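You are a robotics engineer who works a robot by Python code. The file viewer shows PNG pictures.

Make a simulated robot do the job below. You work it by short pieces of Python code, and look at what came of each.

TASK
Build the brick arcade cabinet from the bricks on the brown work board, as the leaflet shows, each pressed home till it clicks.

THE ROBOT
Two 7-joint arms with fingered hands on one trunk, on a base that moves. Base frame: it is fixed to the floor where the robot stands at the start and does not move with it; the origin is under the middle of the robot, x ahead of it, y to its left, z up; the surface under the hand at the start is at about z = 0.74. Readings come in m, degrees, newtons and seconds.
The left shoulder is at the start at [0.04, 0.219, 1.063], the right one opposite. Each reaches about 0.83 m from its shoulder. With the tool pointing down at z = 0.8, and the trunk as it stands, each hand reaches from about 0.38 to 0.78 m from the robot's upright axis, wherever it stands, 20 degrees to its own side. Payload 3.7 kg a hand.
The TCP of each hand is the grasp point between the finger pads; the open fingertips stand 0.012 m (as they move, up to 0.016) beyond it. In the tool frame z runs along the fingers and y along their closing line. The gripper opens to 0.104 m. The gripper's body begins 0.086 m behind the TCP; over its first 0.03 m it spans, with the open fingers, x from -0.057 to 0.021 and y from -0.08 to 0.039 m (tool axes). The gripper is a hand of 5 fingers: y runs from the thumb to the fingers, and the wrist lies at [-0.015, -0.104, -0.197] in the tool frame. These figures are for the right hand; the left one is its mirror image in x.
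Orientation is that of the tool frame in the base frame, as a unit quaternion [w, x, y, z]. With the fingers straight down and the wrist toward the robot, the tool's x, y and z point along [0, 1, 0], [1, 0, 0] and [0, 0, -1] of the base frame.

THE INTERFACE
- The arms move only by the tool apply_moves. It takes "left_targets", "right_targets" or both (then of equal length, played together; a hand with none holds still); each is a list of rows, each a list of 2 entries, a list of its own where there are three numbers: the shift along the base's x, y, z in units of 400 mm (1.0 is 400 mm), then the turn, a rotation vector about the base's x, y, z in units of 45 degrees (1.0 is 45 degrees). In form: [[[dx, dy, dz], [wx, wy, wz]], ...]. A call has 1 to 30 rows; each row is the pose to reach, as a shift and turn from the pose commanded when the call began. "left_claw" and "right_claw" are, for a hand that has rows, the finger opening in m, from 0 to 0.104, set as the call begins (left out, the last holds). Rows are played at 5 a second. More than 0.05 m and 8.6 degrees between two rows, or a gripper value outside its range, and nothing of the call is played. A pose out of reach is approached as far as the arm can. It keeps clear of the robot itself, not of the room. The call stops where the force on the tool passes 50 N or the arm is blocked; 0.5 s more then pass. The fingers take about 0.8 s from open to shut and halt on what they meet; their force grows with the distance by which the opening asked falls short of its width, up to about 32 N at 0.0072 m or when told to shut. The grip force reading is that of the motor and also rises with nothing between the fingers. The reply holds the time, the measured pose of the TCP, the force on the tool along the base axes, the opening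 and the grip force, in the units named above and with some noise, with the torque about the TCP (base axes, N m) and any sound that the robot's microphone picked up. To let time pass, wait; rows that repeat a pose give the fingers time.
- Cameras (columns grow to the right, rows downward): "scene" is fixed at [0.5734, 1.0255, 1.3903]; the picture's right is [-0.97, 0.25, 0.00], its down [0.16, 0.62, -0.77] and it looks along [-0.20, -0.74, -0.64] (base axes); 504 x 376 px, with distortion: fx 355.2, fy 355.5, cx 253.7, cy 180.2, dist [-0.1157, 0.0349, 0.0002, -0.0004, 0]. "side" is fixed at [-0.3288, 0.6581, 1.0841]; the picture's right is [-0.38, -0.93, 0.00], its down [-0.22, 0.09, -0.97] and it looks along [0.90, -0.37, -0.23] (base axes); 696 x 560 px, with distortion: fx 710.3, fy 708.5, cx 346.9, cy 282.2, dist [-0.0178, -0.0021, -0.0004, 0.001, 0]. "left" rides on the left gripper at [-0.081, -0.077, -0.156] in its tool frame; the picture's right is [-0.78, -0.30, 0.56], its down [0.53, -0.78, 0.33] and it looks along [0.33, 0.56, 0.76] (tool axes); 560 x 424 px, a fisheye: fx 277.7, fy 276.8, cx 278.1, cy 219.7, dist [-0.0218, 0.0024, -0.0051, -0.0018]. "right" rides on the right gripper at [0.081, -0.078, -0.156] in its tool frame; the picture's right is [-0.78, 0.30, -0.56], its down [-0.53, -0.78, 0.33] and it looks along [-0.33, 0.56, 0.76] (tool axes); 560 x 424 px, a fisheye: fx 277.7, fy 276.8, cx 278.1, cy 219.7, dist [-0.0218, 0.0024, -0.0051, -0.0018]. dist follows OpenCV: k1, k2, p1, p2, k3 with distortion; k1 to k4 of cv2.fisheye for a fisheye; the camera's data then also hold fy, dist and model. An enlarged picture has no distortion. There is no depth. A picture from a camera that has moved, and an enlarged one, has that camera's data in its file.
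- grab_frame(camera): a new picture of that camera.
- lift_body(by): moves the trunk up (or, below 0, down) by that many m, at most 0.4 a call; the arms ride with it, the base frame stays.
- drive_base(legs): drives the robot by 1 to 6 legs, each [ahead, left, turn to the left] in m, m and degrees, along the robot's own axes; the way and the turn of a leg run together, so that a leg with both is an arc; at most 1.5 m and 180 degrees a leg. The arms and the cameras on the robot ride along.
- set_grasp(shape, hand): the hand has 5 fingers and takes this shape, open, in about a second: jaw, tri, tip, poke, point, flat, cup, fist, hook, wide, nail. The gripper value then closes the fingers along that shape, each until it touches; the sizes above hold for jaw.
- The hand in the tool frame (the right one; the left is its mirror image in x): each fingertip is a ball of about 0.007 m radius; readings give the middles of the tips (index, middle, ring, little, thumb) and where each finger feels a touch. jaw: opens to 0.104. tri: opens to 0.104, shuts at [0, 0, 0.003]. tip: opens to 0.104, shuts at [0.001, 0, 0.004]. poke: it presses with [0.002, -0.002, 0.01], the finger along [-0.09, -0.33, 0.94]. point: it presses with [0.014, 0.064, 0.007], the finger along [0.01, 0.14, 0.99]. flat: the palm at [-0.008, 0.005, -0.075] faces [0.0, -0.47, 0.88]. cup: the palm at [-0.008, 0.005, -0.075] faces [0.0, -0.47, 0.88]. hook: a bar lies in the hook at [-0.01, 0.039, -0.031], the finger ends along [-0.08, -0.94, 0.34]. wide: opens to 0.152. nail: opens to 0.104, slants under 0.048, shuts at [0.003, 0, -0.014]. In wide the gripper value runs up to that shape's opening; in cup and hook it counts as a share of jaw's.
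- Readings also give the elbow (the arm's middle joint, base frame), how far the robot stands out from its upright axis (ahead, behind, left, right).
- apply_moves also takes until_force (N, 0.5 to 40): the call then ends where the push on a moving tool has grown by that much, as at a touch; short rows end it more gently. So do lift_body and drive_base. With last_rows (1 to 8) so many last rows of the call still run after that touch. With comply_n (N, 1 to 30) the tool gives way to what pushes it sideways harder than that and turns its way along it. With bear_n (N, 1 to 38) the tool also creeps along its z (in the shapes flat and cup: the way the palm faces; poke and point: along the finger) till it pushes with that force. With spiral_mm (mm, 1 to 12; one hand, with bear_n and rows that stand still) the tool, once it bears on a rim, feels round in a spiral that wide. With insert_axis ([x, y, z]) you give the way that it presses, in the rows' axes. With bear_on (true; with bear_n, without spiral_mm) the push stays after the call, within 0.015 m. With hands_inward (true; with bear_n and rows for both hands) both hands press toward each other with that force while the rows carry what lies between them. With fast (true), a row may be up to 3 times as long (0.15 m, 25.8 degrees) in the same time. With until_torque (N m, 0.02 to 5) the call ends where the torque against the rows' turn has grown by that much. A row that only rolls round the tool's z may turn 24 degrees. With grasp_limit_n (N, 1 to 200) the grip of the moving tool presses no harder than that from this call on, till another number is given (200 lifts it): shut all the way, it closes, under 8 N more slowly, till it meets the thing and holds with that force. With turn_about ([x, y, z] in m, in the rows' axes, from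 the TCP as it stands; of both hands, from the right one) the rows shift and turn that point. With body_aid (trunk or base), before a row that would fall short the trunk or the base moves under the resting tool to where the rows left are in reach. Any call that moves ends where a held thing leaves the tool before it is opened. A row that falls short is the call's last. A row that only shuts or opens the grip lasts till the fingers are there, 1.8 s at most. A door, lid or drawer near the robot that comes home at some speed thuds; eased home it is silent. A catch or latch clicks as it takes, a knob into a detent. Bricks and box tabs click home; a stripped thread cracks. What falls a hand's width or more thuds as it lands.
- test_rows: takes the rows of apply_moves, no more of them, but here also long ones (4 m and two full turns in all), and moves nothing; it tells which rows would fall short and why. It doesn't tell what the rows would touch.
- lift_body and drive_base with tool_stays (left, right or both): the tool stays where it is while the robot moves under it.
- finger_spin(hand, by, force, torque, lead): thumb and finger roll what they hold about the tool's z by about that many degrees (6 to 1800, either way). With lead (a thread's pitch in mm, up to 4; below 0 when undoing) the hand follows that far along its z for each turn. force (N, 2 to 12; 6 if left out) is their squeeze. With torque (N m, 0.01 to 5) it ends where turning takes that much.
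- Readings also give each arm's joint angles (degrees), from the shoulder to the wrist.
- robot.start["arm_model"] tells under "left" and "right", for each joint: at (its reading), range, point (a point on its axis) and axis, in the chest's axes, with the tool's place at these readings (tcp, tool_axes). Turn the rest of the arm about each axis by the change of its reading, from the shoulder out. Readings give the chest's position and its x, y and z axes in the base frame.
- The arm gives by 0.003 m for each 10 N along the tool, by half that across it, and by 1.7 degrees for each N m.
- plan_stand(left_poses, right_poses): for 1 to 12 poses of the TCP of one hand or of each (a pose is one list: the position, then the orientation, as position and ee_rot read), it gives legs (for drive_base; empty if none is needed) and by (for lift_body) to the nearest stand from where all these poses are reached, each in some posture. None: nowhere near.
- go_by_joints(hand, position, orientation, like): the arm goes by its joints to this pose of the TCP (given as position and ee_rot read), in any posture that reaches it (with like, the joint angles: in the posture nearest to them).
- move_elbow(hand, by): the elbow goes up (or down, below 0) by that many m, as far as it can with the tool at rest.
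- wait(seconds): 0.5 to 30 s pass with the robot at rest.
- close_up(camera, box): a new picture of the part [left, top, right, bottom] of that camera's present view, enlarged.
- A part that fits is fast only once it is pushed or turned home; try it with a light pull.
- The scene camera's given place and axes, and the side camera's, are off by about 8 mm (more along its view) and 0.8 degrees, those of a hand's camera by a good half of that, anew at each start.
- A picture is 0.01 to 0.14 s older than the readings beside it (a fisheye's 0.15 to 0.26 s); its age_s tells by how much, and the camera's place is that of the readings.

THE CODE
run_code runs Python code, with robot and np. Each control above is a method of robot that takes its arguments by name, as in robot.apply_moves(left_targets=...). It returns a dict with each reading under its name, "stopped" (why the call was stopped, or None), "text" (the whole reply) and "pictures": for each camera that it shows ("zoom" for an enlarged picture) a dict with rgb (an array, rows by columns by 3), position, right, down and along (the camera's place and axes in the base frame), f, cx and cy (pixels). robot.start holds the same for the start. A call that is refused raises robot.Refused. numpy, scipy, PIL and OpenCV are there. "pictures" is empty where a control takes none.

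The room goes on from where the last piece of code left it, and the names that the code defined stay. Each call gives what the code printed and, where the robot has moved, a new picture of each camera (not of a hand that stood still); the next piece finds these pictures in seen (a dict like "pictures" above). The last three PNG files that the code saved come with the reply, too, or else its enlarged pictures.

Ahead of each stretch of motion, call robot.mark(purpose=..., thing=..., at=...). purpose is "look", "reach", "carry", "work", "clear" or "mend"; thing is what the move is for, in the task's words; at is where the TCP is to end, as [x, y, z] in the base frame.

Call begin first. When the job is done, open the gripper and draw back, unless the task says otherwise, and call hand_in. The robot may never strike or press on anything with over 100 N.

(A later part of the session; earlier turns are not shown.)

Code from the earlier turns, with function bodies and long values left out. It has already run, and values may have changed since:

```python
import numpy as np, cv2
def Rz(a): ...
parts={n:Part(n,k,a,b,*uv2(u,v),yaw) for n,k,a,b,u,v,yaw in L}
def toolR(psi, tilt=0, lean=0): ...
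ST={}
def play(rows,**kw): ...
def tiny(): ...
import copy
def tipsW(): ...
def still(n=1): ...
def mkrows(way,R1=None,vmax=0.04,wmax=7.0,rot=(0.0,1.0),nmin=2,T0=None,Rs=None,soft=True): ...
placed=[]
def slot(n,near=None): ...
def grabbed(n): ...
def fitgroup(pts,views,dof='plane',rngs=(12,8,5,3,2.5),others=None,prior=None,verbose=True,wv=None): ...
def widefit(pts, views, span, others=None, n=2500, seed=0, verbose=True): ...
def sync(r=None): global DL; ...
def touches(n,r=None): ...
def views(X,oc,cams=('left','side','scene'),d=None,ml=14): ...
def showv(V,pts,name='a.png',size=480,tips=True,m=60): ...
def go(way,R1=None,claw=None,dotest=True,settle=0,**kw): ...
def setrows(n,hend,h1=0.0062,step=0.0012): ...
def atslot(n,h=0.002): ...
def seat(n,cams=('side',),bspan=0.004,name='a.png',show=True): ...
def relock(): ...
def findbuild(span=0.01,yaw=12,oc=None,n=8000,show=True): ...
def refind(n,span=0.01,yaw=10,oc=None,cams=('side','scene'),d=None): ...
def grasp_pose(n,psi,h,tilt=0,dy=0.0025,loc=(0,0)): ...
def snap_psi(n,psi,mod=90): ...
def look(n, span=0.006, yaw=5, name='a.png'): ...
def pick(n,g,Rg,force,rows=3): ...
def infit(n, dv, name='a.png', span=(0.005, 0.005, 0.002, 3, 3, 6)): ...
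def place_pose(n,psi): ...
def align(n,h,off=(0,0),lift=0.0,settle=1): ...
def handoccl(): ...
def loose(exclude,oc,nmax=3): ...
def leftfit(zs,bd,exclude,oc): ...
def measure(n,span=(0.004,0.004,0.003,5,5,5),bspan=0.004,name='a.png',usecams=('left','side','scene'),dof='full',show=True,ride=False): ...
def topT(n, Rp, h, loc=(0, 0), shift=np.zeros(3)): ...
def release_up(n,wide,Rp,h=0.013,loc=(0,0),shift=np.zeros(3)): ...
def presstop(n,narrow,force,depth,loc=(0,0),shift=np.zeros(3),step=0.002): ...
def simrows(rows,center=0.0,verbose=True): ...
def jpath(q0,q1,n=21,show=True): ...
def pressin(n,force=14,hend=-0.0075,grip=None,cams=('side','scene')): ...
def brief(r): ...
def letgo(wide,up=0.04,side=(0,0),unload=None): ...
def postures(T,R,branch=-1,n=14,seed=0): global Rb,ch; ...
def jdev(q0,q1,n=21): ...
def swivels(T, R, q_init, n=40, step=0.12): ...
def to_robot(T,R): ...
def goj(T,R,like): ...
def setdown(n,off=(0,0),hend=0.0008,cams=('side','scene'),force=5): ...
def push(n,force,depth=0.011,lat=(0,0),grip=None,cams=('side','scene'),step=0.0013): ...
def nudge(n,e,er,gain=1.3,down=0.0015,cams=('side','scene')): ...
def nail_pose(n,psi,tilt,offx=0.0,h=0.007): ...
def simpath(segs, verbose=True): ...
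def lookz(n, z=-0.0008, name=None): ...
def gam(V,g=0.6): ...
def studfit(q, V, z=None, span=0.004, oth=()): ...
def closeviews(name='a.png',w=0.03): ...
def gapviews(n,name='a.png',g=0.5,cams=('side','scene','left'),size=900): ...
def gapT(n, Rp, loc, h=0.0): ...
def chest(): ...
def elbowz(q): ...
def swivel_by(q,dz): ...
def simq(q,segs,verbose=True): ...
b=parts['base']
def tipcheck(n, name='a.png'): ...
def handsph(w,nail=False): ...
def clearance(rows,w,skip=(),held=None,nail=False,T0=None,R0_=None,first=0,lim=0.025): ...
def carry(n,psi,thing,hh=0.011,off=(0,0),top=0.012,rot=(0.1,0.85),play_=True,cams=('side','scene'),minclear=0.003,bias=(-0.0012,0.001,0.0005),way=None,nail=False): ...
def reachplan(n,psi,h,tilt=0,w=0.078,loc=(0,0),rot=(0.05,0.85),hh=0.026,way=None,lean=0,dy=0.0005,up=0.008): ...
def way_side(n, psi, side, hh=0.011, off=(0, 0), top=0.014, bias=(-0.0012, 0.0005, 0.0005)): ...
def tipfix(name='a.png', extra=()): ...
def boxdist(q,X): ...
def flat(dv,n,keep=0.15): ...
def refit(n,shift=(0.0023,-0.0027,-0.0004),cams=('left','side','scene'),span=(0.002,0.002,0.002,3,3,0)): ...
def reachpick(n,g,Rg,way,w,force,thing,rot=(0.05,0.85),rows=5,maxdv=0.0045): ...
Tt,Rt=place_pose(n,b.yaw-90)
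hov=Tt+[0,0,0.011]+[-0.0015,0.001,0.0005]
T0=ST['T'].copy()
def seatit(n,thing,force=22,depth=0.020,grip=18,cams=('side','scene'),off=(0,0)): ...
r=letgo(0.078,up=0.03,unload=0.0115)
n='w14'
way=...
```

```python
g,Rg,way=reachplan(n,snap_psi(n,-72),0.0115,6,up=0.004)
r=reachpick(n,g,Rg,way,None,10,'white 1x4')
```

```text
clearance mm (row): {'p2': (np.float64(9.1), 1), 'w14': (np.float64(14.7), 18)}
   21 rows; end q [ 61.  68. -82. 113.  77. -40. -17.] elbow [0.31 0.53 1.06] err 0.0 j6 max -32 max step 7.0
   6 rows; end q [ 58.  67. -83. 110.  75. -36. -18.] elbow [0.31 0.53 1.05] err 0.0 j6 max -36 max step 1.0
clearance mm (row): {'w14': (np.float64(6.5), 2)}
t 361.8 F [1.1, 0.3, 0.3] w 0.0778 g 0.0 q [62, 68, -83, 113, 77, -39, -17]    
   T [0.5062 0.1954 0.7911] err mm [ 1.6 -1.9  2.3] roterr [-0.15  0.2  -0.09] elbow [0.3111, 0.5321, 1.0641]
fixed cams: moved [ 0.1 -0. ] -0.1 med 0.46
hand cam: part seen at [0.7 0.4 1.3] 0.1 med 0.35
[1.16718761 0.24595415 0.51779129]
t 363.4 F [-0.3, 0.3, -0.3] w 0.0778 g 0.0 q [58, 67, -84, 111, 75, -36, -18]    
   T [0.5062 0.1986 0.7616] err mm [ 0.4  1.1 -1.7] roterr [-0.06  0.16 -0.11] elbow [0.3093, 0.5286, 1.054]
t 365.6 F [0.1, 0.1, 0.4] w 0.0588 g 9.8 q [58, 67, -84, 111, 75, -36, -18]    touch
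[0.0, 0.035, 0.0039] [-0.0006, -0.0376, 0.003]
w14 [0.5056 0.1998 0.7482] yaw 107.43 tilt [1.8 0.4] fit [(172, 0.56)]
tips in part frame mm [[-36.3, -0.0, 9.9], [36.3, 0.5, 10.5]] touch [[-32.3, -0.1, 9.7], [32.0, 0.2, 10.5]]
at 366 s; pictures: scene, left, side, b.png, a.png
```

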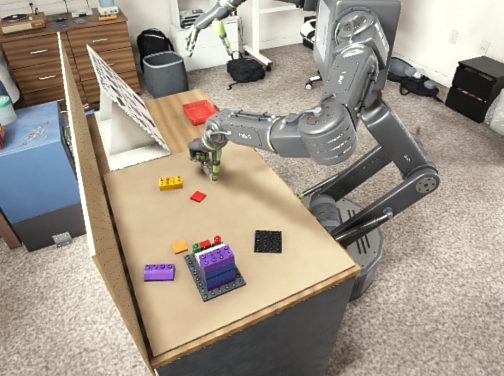

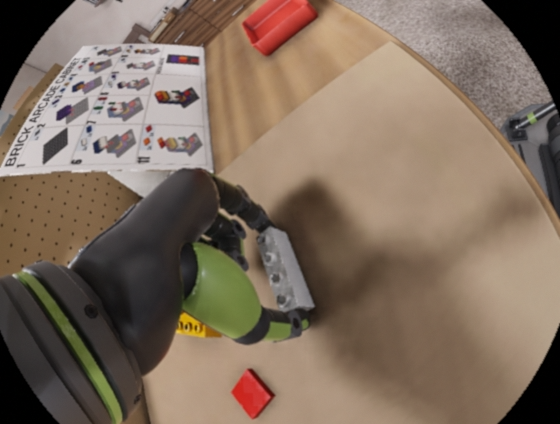

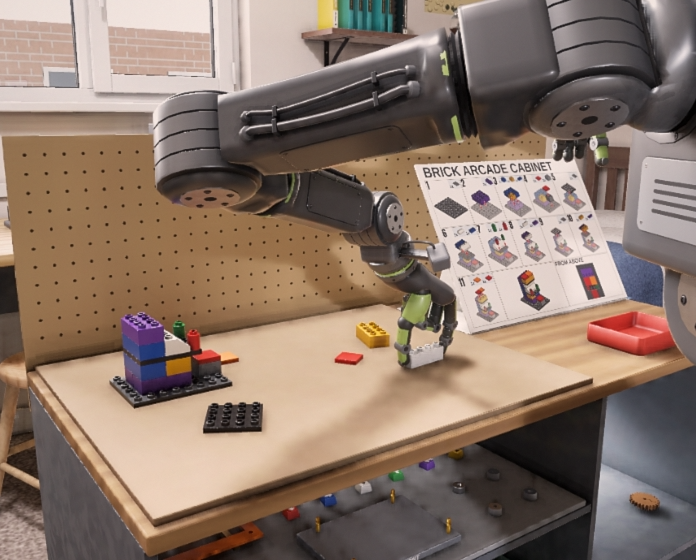

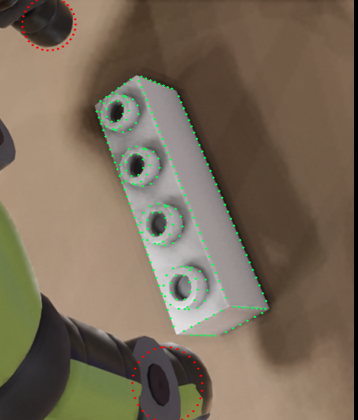

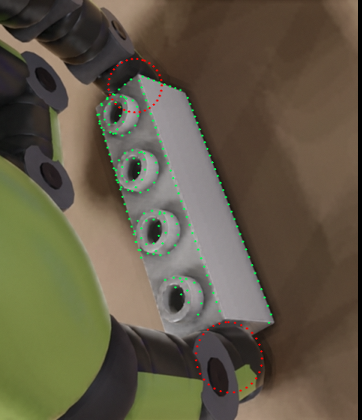

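```python
Rm=b.R@Rz(-np.pi/2); Tt,Rt=place_pose(n,b.yaw-90); hov=Tt+[0,0,0.011]+[-0.0015,0.0005,0.0005]+Rm@np.array([0,-0.0045,0]); T0=ST['T'].copy()
way=[T0+[0.001,0.005,0.022],T0+0.35*(hov-T0)+[0,0,0.03],hov+[0.002,-0.09,0.014],hov+[0.002,-0.016,0.009],hov]
e,er=carry(n,b.yaw-90,'white 1x4',way=way,rot=(0.05,0.78)); touches(n)
```

```text
clearance mm (row): {'held-p2': (np.float64(3.7), 20), 'p2': (np.float64(5.5), 20), 'held-wslope': (np.float64(7.7), 20), 'held-blueB': (np.float64(10.2), 20), 'wslope': (np.float64(11.8), 20), 'held-rred': (np.float64(13.7), 17), 'held-rgreen': (np.float64(13.7), 17), 'blueB': (np.float64(16.6), 20), 'rgreen': (np.float64(20.3), 16), 'rred': (np.float64(21.8), 17)}
elbow z [1.06, 1.06, 1.07, 1.08, 1.09, 1.1, 1.1, 1.11, 1.11, 1.12, 1.12, 1.12, 1.12, 1.13, 1.13, 1.14, 1.14, 1.14, 1.15, 1.15, 1.15] end [ 59.  99. -79. 105.  53. -46.  51.] maxerr 0.0
t 370.3 F [-0.7, 0.5, -1.0] w 0.0582 g 9.6 q [59, 98, -78, 106, 53, -48, 51]    touch
   T [0.5465 0.5451 0.8425] err mm [-0.5  1.2 -0.9] roterr [0.31 0.14 0.17] elbow [0.1799, 0.5951, 1.1413]
base [0.5474 0.5408] yaw 102.57 moved [-0.5  0.8] 0.3 med 0.41
scores [4.29, 4.29, 4.3] w14 [0.547  0.5451 0.8288] yaw -167.78 tilt [ 1.5 -3.2] fit [(119, 0.32), (116, 0.42)]
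OFFSET from its place (cols,back,up) mm [ 0.56 -3.7  10.6 ] turn deg [ 3.43  0.79 -0.38]
tips in part frame mm [[-35.9, -1.4, 10.0], [38.3, -0.5, 10.0]] touch [[-30.4, -1.3, 9.4], [32.9, -0.6, 10.6]]
at 370 s; pictures: scene, left, side, a.png
```

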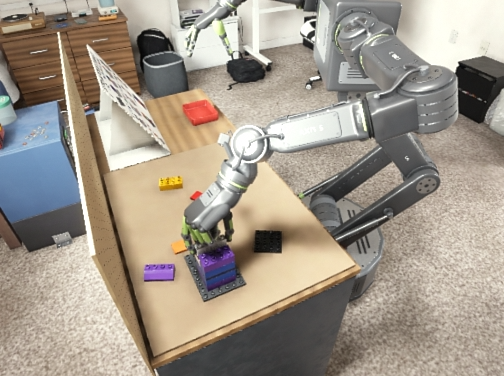

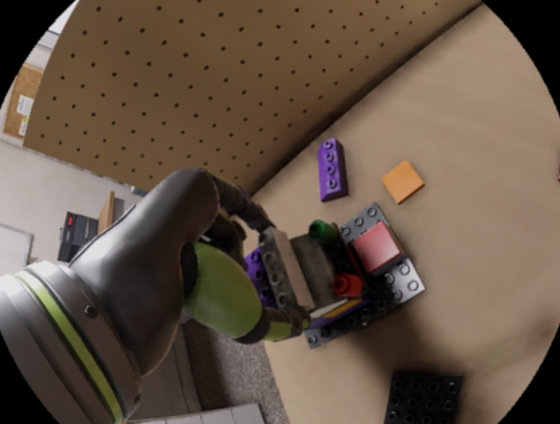

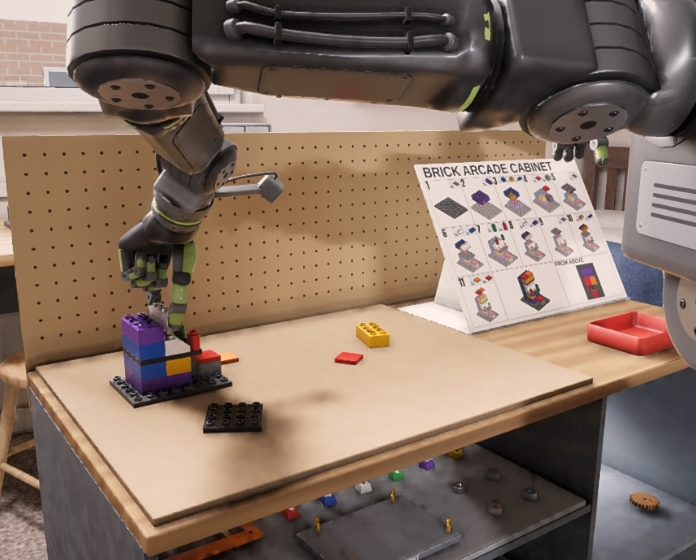

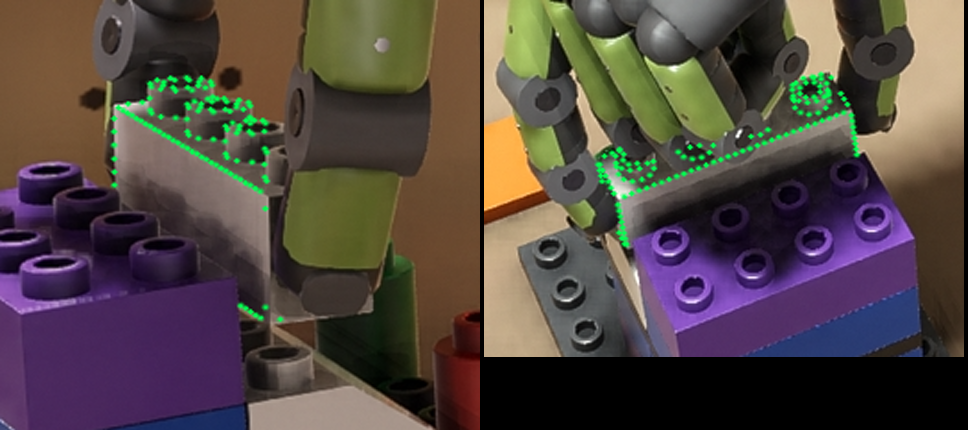

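```python
ok=seatit(n,'white 1x4 onto the white slope',force=14,depth=0.015,grip=14)
```

```text
t 372.2 F [0.8, -0.8, 4.0] w 0.0579 g 10.2 q [58, 100, -80, 104, 55, -42, 52]    touch
TCP from seated pose [-1.  -0.7  3.9]
base [0.5474 0.5408] yaw 102.59 moved [ 0. -0.] 0.0 med 0.41
scores [3.56, 3.68, 3.69] w14 [0.5457 0.5477 0.8221] yaw -167.20 tilt [ 0.3 -2.4] fit [(105, 0.61), (77, 0.5)]
OFFSET from its place (cols,back,up) mm [-0.21 -0.83  3.92] turn deg [ 2.44 -0.23  0.22]
tips in part frame mm [[-35.0, -2.0, 9.6], [39.2, -1.4, 10.2]] touch [[-28.8, -1.4, 9.2], [33.1, -1.6, 10.7]]
NOT pressed
at 372 s; pictures: scene, left, side, a.png
```

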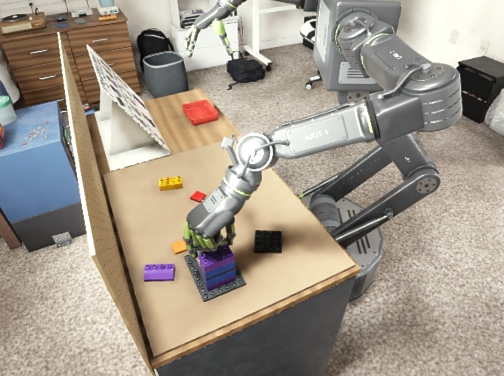

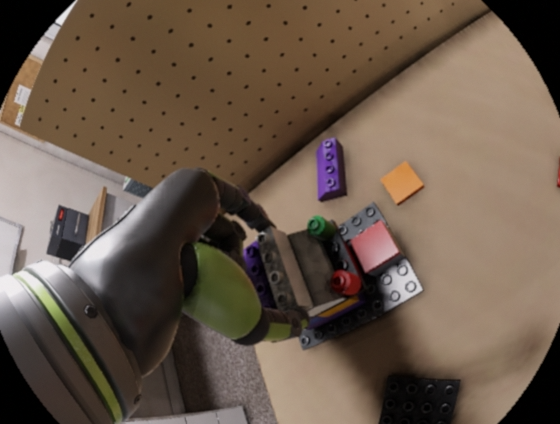

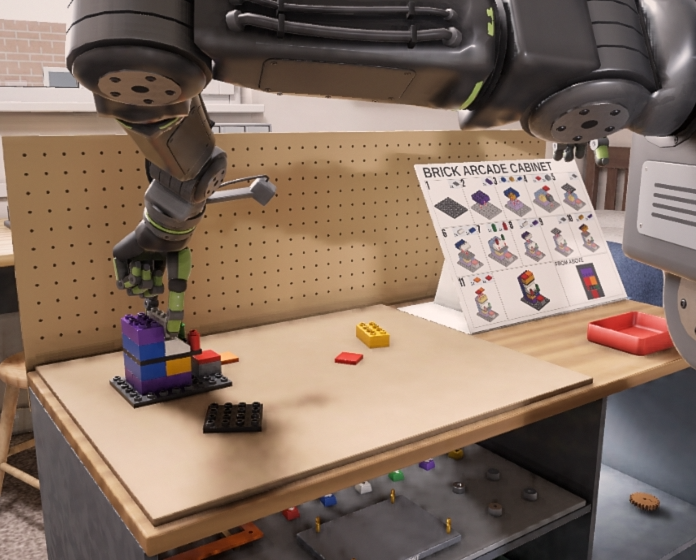

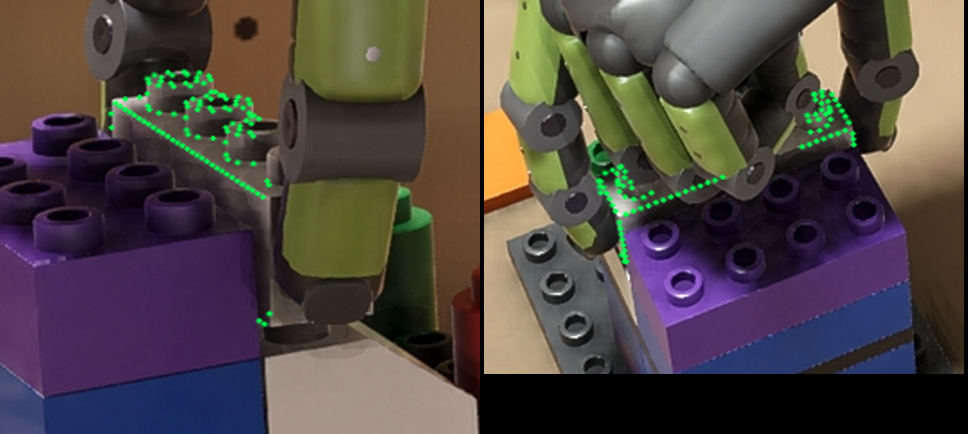

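```python
e,er=nudge(n,np.array([-0.0002,-0.00125,0]),er,gain=1.3,down=0.0008)
```

```text
t 373.0 F [0.5, -1.9, 4.8] w 0.0579 g 10.0 q [58, 100, -80, 104, 55, -42, 51]    touch
base [0.5474 0.5408] yaw 102.59 moved [-0.  0.] 0.0 med 0.40
scores [3.9, 3.89, 3.89] w14 [0.5458 0.5478 0.8223] yaw -167.30 tilt [-0.1  0.1] fit [(102, 0.53), (84, 0.49)]
OFFSET from its place (cols,back,up) mm [-0.06 -0.82  4.08] turn deg [-0.09 -0.03  0.12]
tips in part frame mm [[-35.4, -1.1, 10.0], [38.1, -1.6, 9.9]] touch [[-31.4, -1.4, 10.3], [33.2, -1.4, 10.3]]
at 373 s; pictures: scene, side, a.png
```

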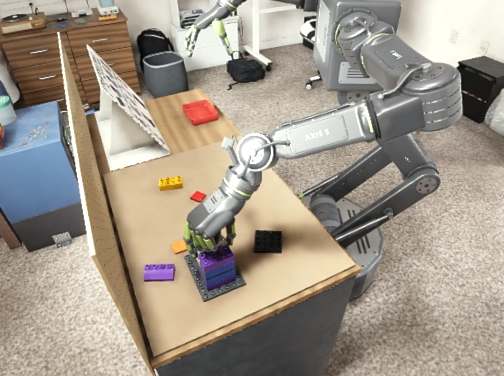

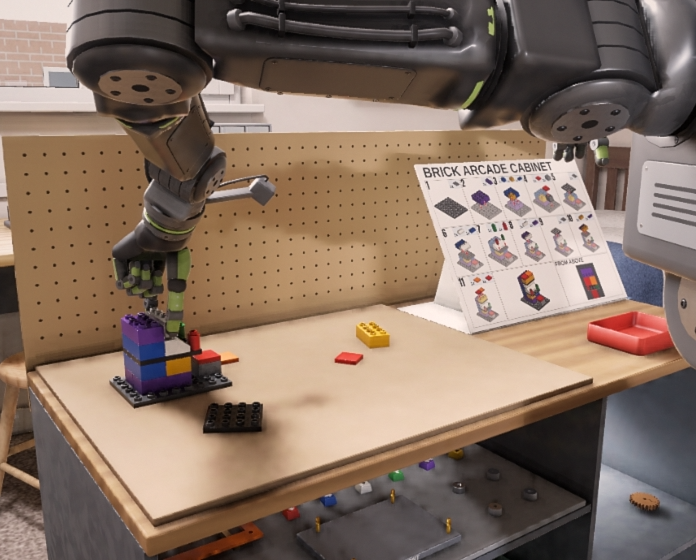

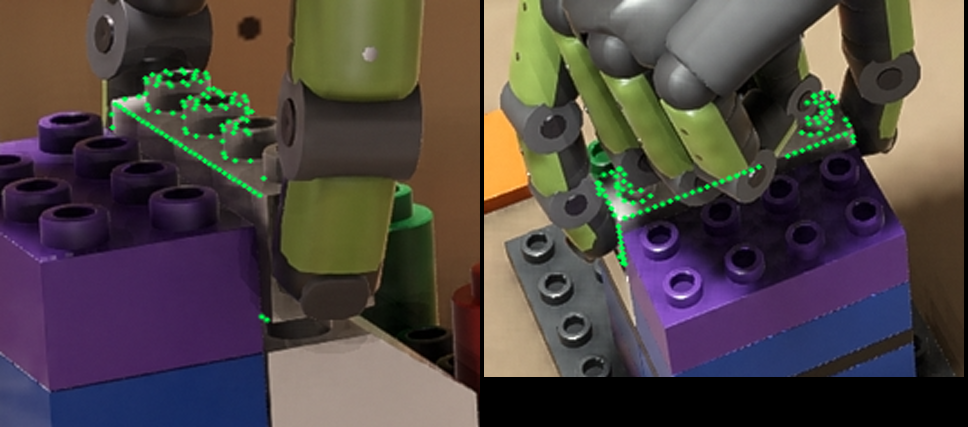

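```python
Rm=b.R@Rz(-np.pi/2); o=Rm@np.array([0,0.0005,0])
rows=[[[o[0]*u/0.4,o[1]*u/0.4,z/0.4],[0,0,0]] for u,z in((0.3,0.0015),(1,0.0026),(1,0.0026),(1,0.0012),(0.6,0.0),(0.3,-0.0008))]
r=play(rows); sync(r); atslot(n,0.0033)
e,er=measure(n,span=(0.002,0.002,0.002,4,4,3),usecams=('side','scene'),ride=True); touches(n)
```

```text
t 374.4 F [0.1, -1.0, 4.8] w 0.0579 g 10.1 q [58, 100, -80, 104, 55, -42, 51]    touch
base [0.5467 0.5419] yaw 102.87 moved [-0.8  1.1] 0.3 med 0.41
scores [4.06, 4.09, 4.08] w14 [0.5447 0.5503 0.822 ] yaw -168.07 tilt [0.5 1.7] fit [(97, 0.38), (92, 0.39)]
OFFSET from its place (cols,back,up) mm [-0.03  0.63  3.83] turn deg [-1.6   0.87 -0.93]
tips in part frame mm [[-36.7, -1.2, 9.9], [37.5, -0.4, 8.9]] touch [[-30.8, -1.1, 10.3], [32.5, -0.3, 8.5]]
at 374 s; pictures: scene, side, a.png
```

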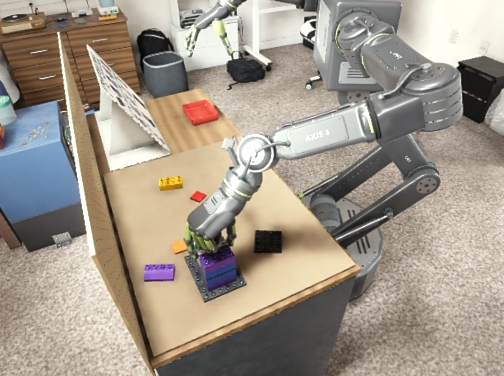

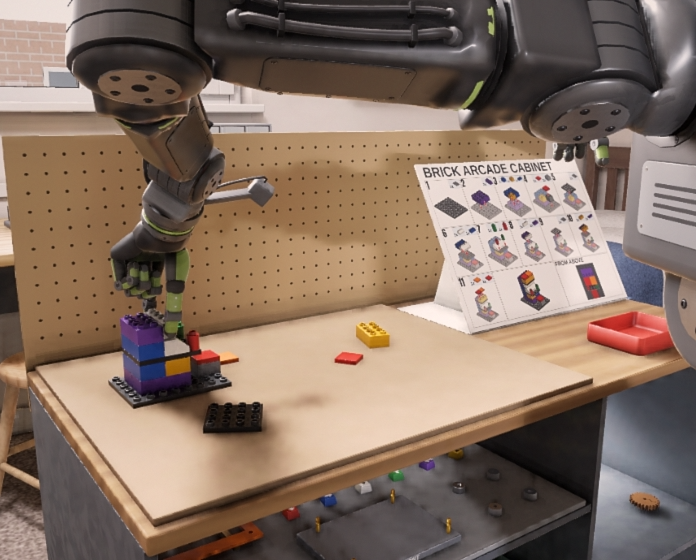

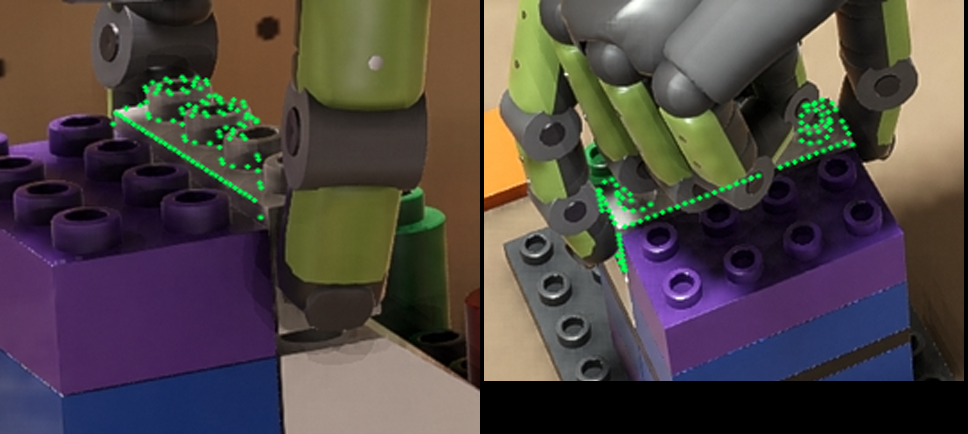

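```python
o=Rm@np.array([0,-0.0007,0])
rows=[[[o[0]*u/0.4,o[1]*u/0.4,z/0.4],[0,0,1.0*u/45]] for u,z in((0.5,0.0012),(1,0.0018),(1,0.0016),(1,0.0005),(1,-0.0004))]
r=play(rows); sync(r); atslot(n,0.0033)
e,er=measure(n,span=(0.002,0.002,0.002,4,4,3),usecams=('side','scene'),ride=True); touches(n)
```

```text
t 375.6 F [0.4, 0.1, 5.0] w 0.057 g 10.1 q [58, 100, -80, 104, 54, -42, 53]    touch
base [0.5467 0.5419] yaw 102.86 moved [-0. -0.] -0.0 med 0.40
scores [3.97, 3.97, 3.97] w14 [0.5449 0.5497 0.8214] yaw -167.11 tilt [-0.4  0.9] fit [(121, 0.32), (97, 0.47)]
OFFSET from its place (cols,back,up) mm [0.03 0.03 3.22] turn deg [-0.94 -0.16  0.03]
tips in part frame mm [[-34.3, -0.5, 8.9], [39.3, 0.3, 9.9]] touch [[-30.2, 0.6, 10.1], [33.1, -0.0, 10.0]]
at 376 s; pictures: scene, side, a.png
```

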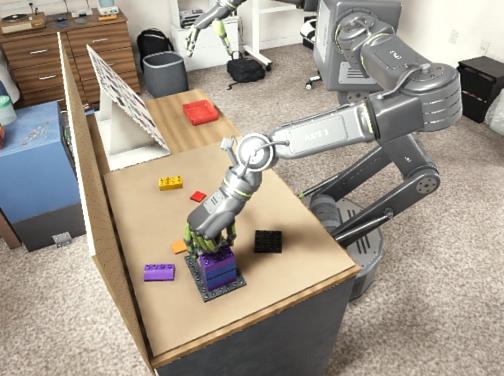

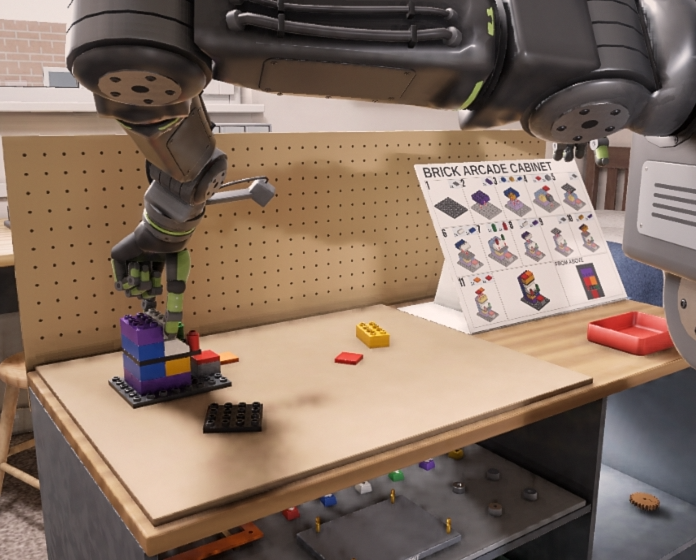

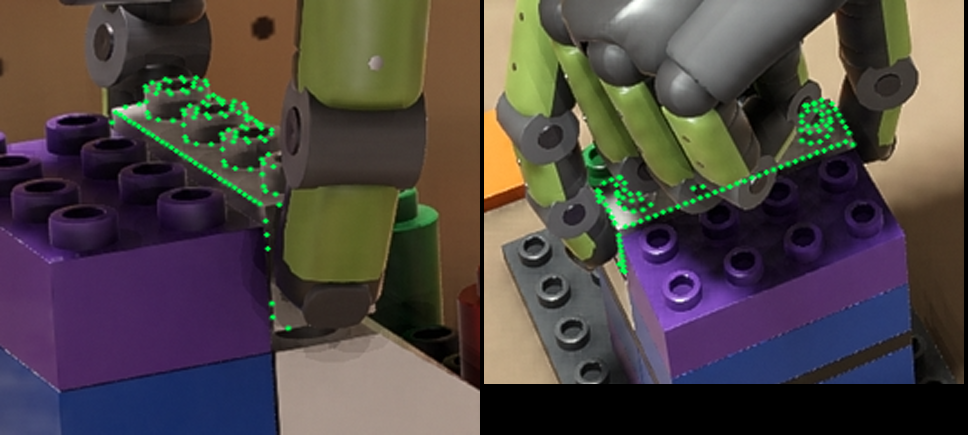

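```python
r=push(n,11,depth=0.013,grip=14,step=0.0016); print(r['left_wrist_torque'])
```

```text
t 378.0 F [-0.2, -0.6, 2.8] w 0.0566 g 14.0 q [58, 99, -80, 104, 53, -42, 54] stopped in row 9 (left hand): the force on the tool changed by as much as was asked; the c ['heard: click']  touch
base [0.5467 0.5421] yaw 103.21 moved [0.1 0.2] 0.3 med 0.40
scores [3.88, 3.87, 3.87] w14 [0.5452 0.5499 0.8182] yaw -166.66 tilt [-0.  -0.2] fit [(95, 0.47), (71, 0.47)]
OFFSET from its place (cols,back,up) mm [ 0.29 -0.05  0.01] turn deg [ 0.17 -0.04  0.13]
tips in part frame mm [[-33.9, -2.4, 8.7], [39.8, -2.3, 9.4]] touch [[-29.7, -1.1, 9.1], [34.6, -2.1, 9.2]]
[0.01, 0.05, 0.0]
at 378 s; pictures: scene, left, side, a.png
```

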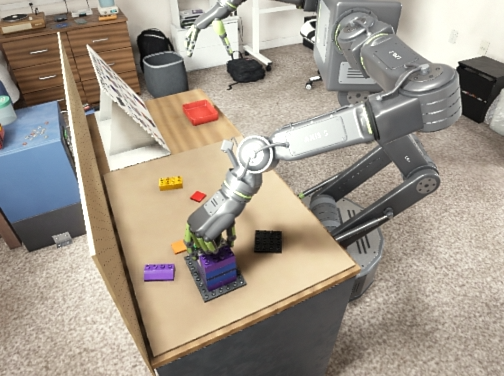

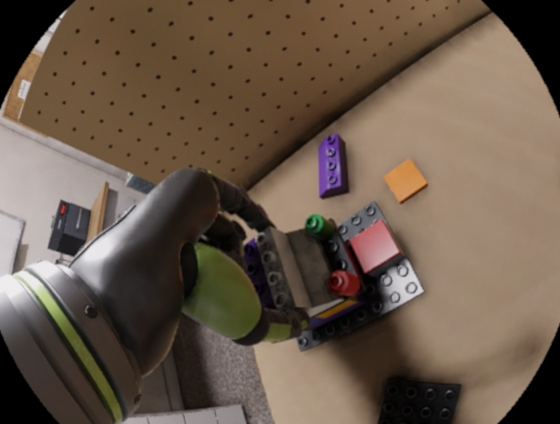

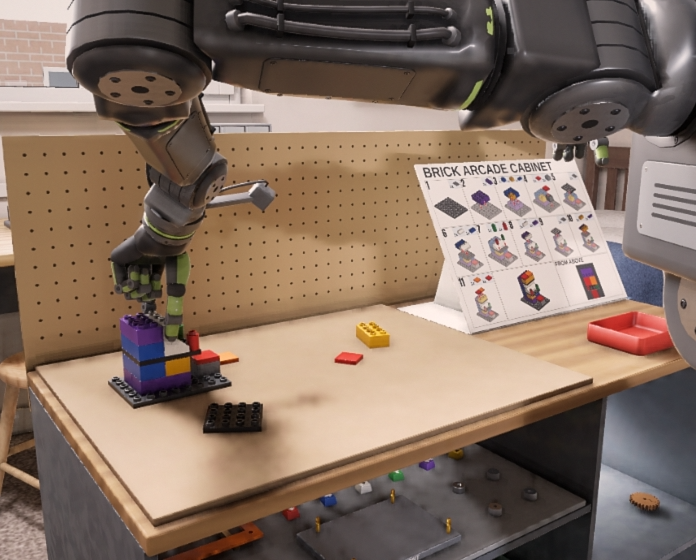

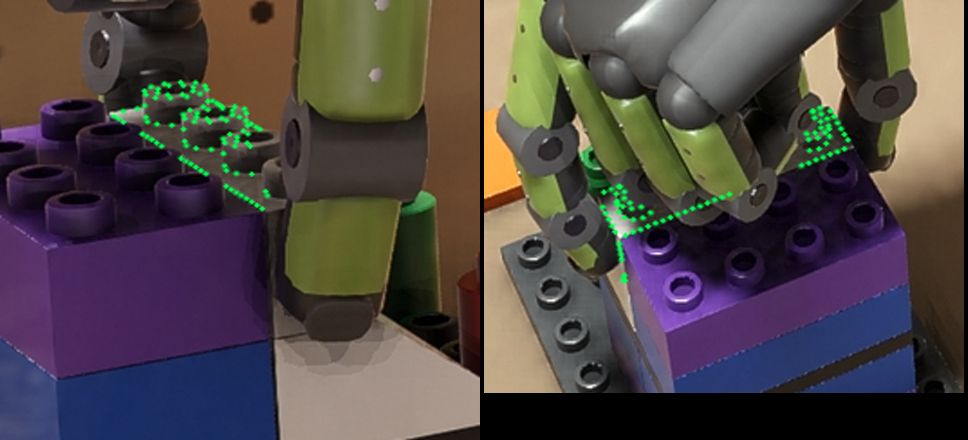

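```python
placed.append(n); relock()
robot.mark(purpose='clear',thing='white 1x4',at=(ST['T']+[0,0,0.035]).tolist())
r=letgo(0.076,up=0.032); assert r['left_gripper_force']<1 and 'left_touch' not in r
n='k44'; refind(n); q=parts[n]; psi=snap_psi(n,-17)
Rg=toolR(psi-1.0,0,-1.4); g=q.world(np.array([0,0,0.0106+0.0052]))-Rg@np.array([0,-0.0007,0.0034]); hov=g+[-0.001,0,0.011]; T0=ST['T'].copy()
way=[T0+[-0.045,-0.012,0.003],hov+[0.025,0.01,0.045],hov]
rows=mkrows(way,Rg,rot=(0.05,0.85)); clearance(rows,0.076,skip=(n,)); out=clearance(rows,0.015); simrows(rows)
assert min(v[0] for v in out.values())>0.005
robot.mark(purpose='reach',thing='black 4x4 plate',at=g.tolist())
r=go(way,Rg,claw=0.0145,rot=(0.05,0.85),settle=2,grasp_limit_n=200); print(ST['left_fingertips'])
oc=handoccl(); VL=gam(views(q.corners(),oc,('left',),ml=10)); oth=[p for p in parts.values() if p is not q]
res=studfit(q,VL,oth=oth); print([(round(s,2),(D*1000).round(1).tolist()) for s,D in res])
D=max(res,key=lambda z:z[0])[1]; q3=copy.deepcopy(q); q3.t=q3.t+D; parts[n]=q3; showv(VL,[q3],'b.png',size=700,m=20); parts[n]=q
dv=flat(D,n,0.0); print(dv*1000,((tipsW()[[0,4]]-dv-q.t)@Rz(np.radians(psi))*1000).round(1).tolist()); tipfix()
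```

```text
t 379.4 F [0.0, -0.3, 0.2] w 0.0759 g 0.0 q [59, 101, -76, 106, 58, -46, 49]    
k44 [0.4104 0.4912 0.7478] yaw -17.20 tilt [0. 0.] fit [(580, 0.39), (602, 0.27)]
   moved [ 0.2 -0. ] 0.0
clearance mm (row): {'w14': (np.float64(9.8), 3), 'p2': (np.float64(13.6), 1), 'rred': (np.float64(18.8), 4), 'wslope': (np.float64(24.6), 4)}
clearance mm (row): {'k44': (np.float64(8.3), 11), 'w14': (np.float64(8.6), 0), 'p2': (np.float64(11.8), 0)}
elbow z [1.15, 1.16, 1.17, 1.18, 1.19, 1.2, 1.21, 1.2, 1.19, 1.18, 1.18, 1.18] end [  55.  114. -101.  118.   69.   -7.   14.] maxerr 0.0
t 382.9 F [-0.8, -0.7, -0.9] w 0.015 g 0.0 q [58, 114, -103, 118, 66, -8, 16]    
   T [0.4114 0.4902 0.7764] err mm [ 1.4 -0.8 -1.6] roterr [ 0.24 -0.25  0.24] elbow [0.1048, 0.594, 1.1785]
[[0.0006, 0.0137, 0.004], [0.0088, -0.0043, -0.0474], [0.025, -0.0068, -0.0558], [0.0363, -0.0076, -0.0626], [0.0003, -0.0148, 0.003]]
[(np.float64(3.75), [2.0, 0.4, -4.0]), (np.float64(3.97), [1.2, 0.2, -3.0]), (np.float64(4.19), [0.6, -0.2, -2.0]), (np.float64(4.32), [0.2, -0.4, -1.0]), (np.float64(4.36), [-0.4, -0.6, 0.0]), (np.float64(4.26), [-1.0, -0.8, 1.0]), (np.float64(4.1), [-1.6, -1.2, 2.0]), (np.float64(3.89), [-2.2, -1.4, 3.0]), (np.float64(3.67), [-2.8, -1.6, 4.0])]
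[-0.4 -0.6  0. ] [[15.3, 0.5, 25.0], [-13.2, 0.6, 25.2]]
at 383 s; pictures: scene, left, side, b.png, a.png
```

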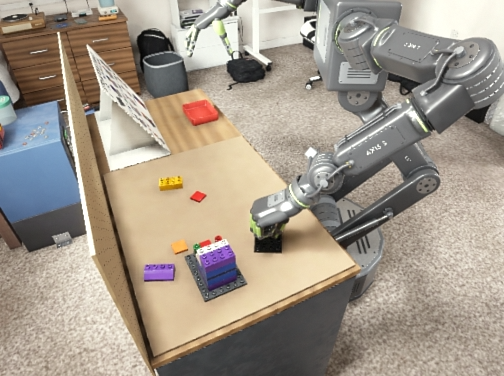

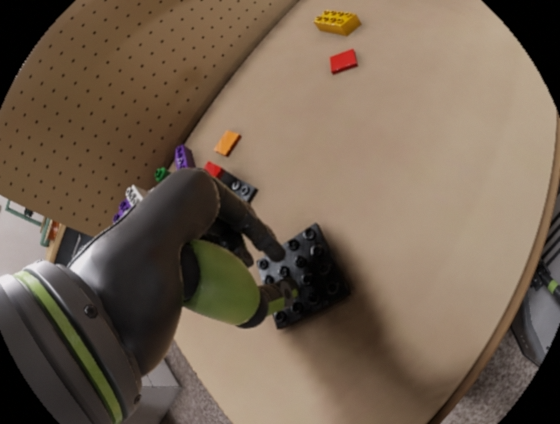

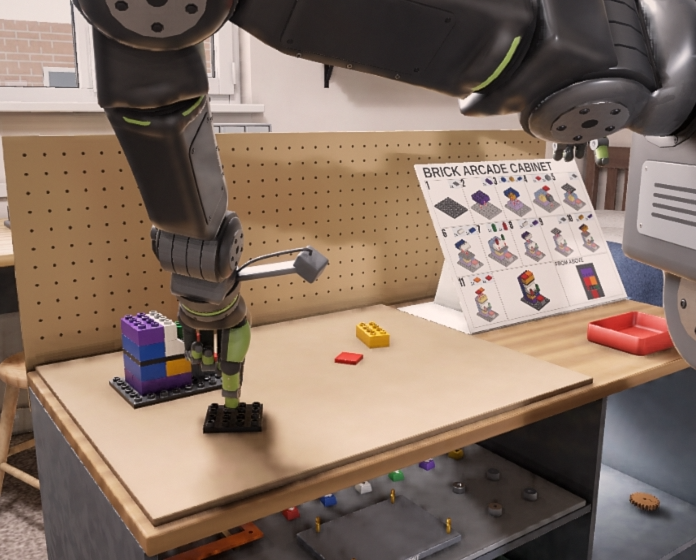

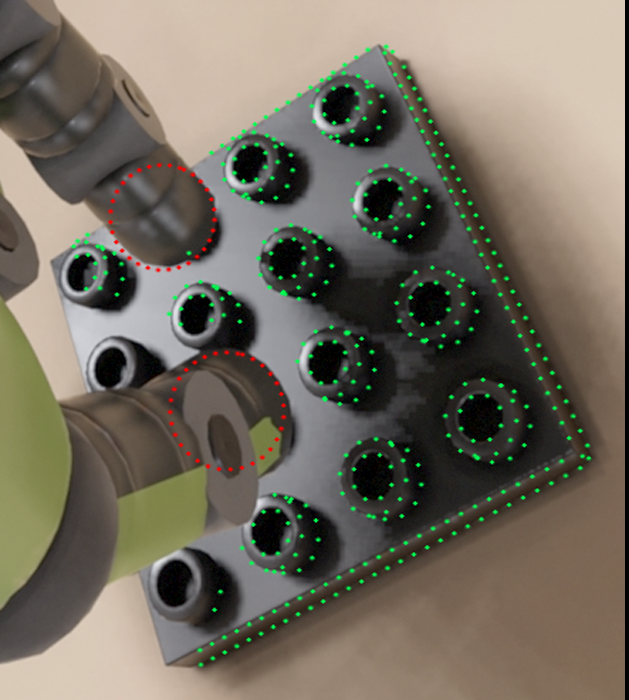

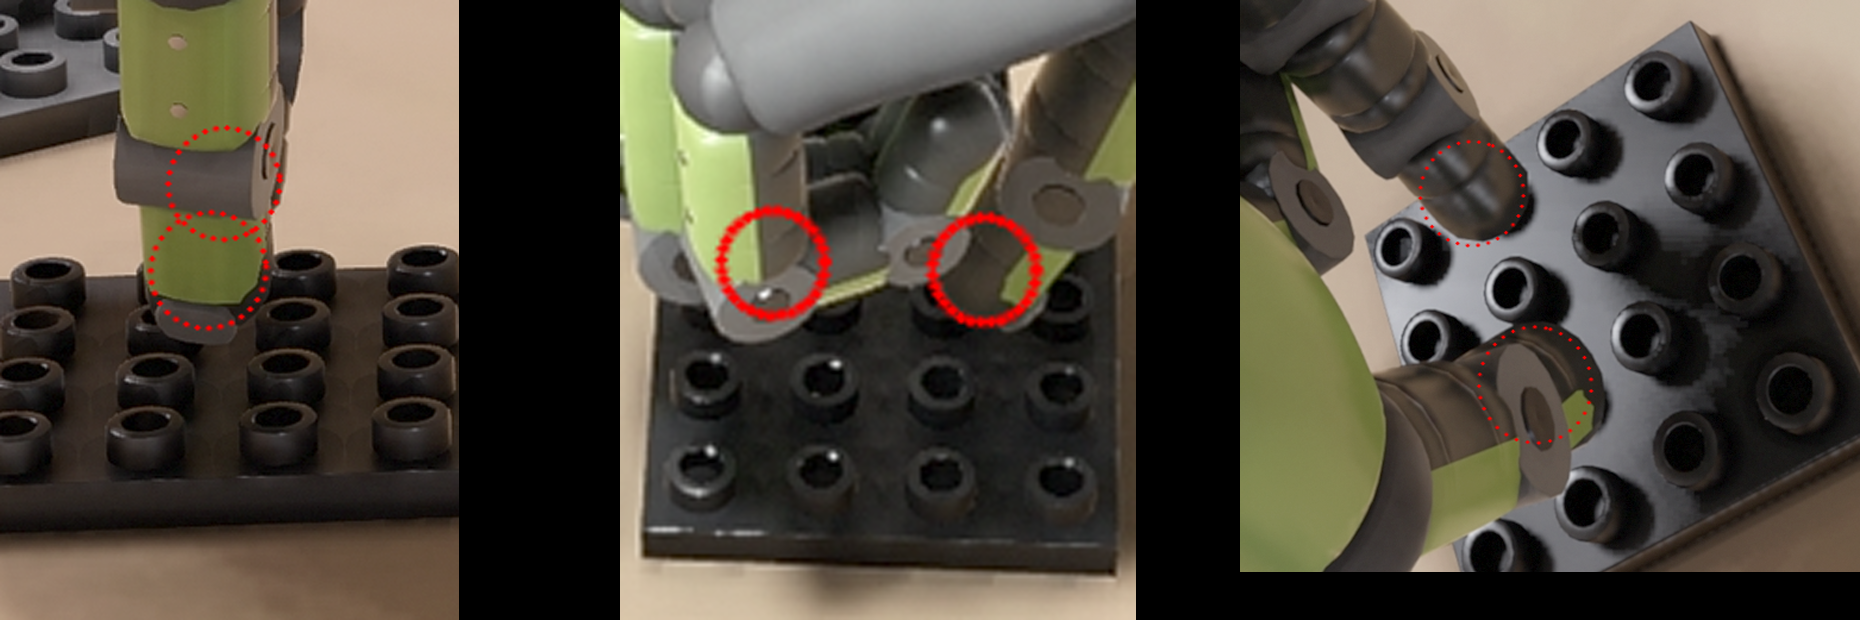

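```python
o=Rz(np.radians(psi))@np.array([-0.001,-0.0007,0]); dz=-0.0095
zs=[dz*0.3,dz*0.55,dz+0.0025]+[dz+0.0025-0.001*i for i in range(1,8)]
rows=[[[o[0]/0.4*min(1,(i+1)/2),o[1]/0.4*min(1,(i+1)/2),z/0.4],[0,0,0]] for i,z in enumerate(zs)]
simrows(rows)
r=play(rows,until_force=2.5); sync(r); print(((tipsW()[[0,4]]-dv-q.t)@Rz(np.radians(psi))*1000).round(1).tolist(),r.get('left_touch'))
assert r['stopped'] and abs(r['left_grip_width']-0.015)<0.004 and (tipsW()[4]-q.t)[2]<0.0172
r=play(still(6),left_claw=0.0,grasp_limit_n=5,bear_n=2); sync(r); print(((tipsW()[[0,4]]-dv-q.t)@Rz(np.radians(psi))*1000).round(1).tolist(),r.get('left_touch'),ST['left_fingertips'])
closeviews('b.png')
```

```text
elbow z [1.17, 1.17, 1.17, 1.17, 1.17, 1.17, 1.17, 1.17, 1.17, 1.16] end [  63.  112. -109.  117.   61.   -9.   19.] maxerr 0.0
t 385.7 F [-0.1, 0.5, 2.7] w 0.0128 g 0.0 q [62, 112, -107, 117, 62, -8, 19] stopped in row 10 (left hand): the force on the tool changed by as much as was asked; the    touch
[[14.6, 0.1, 14.8], [-13.9, 0.1, 15.1]] [None, None, None, None, [-0.0032, -0.0174, 0.0113]]
t 387.6 F [-0.5, -0.2, 3.1] w 0.0008 g 3.9 q [61, 113, -107, 117, 62, -8, 19]    touch
[[5.6, -0.6, 15.8], [-11.4, 1.6, 15.3]] [[0.0003, 0.0087, 0.0116], None, None, None, [0.002, -0.0107, 0.0106]] [[-0.0007, 0.0068, 0.0033], [0.0091, -0.0043, -0.0546], [0.0256, -0.006, -0.0615], [0.0358, -0.0067, -0.0676], [0.0013, -0.0103, 0.0034]]
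at 388 s; pictures: scene, left, side, b.png
```

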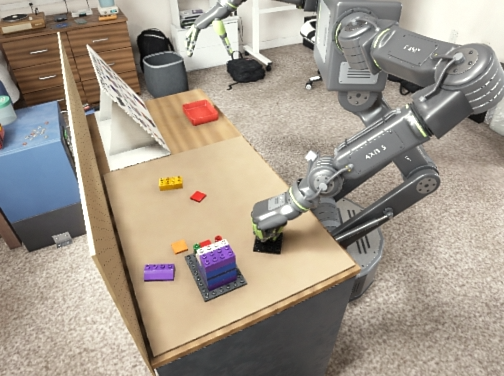

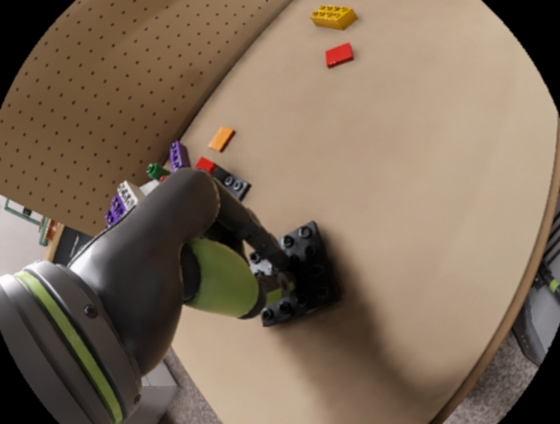

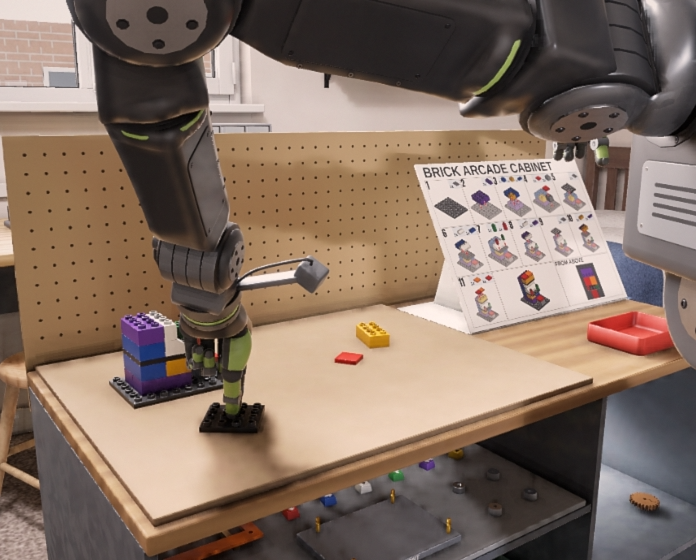

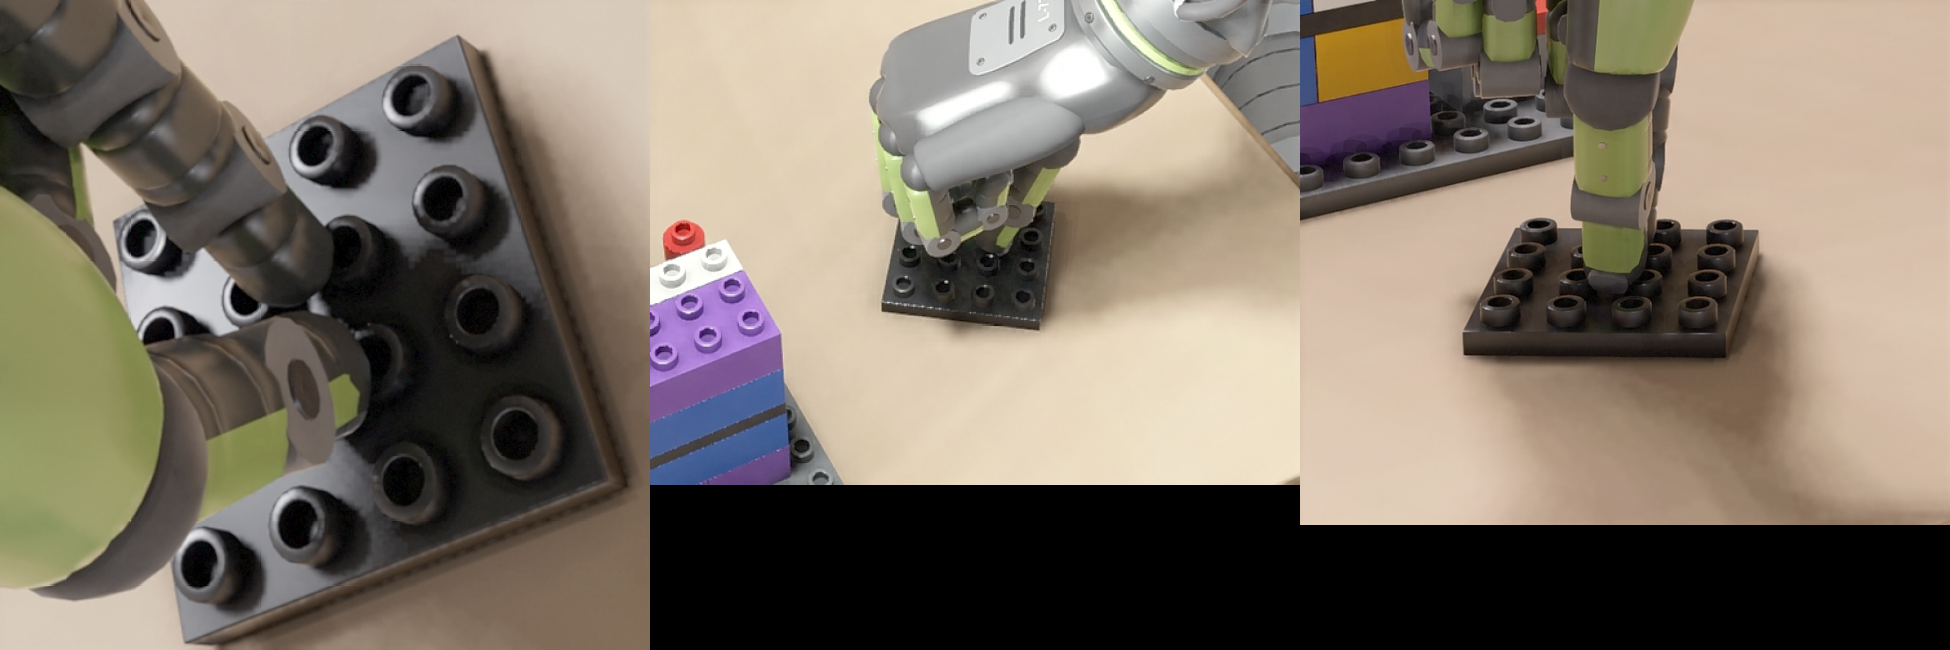

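```python
robot.mark(purpose='carry',thing='black 4x4 plate',at=(slot(n)[0]+[0,0,0.02]).tolist())
r=play([[[0,0,z/0.4],[0,0,0]] for z in(0.002,0.006,0.012,0.017,0.018,0.018)]); sync(r); print(ST['left_fingertips'],r.get('left_touch'))
q=parts[n]; tp=tipsW(); q.t=(tp[0]+tp[4])/2-[0,0,0.0164]; q.R=Rz(np.radians(q.yaw-6))
oc=handoccl(); V=gam(views(q.corners(),oc,('side','scene')),0.6)
widefit([q],V,[0.003,0.003,0.003,5,5,6],n=8000); fitgroup([q],V,'full',rngs=(4,3,2.5)); touches(n); grabbed(n); showv(V,[q],'a.png',tips=False); closeviews('b.png',0.035)
```

```text
t 389.2 F [0.1, -1.1, 0.1] w 0.0 g 3.5 q [54, 114, -99, 119, 68, -8, 15]    touch
[[-0.0016, 0.0061, 0.0054], [0.0091, -0.0043, -0.0546], [0.0256, -0.006, -0.0615], [0.0358, -0.0067, -0.0676], [0.0014, -0.0089, 0.0039]] [[-0.0016, 0.0092, 0.0125], None, None, None, [0.0015, -0.0112, 0.0124]]
wide k44 [3.  1.7 0.7] [ 1.1 -0.6 -1.1] score 4.09
k44 [0.4119 0.4924 0.7649] yaw -24.39 tilt [-0.6 -1.1] fit [(490, 0.35), (385, 0.45)]
tips in part frame mm [[5.8, -3.2, 15.1], [-9.4, -1.8, 16.3]] touch [[9.1, -2.9, 8.1], [-11.5, -2.1, 7.7]]
at 389 s; pictures: scene, left, side, a.png, b.png
```

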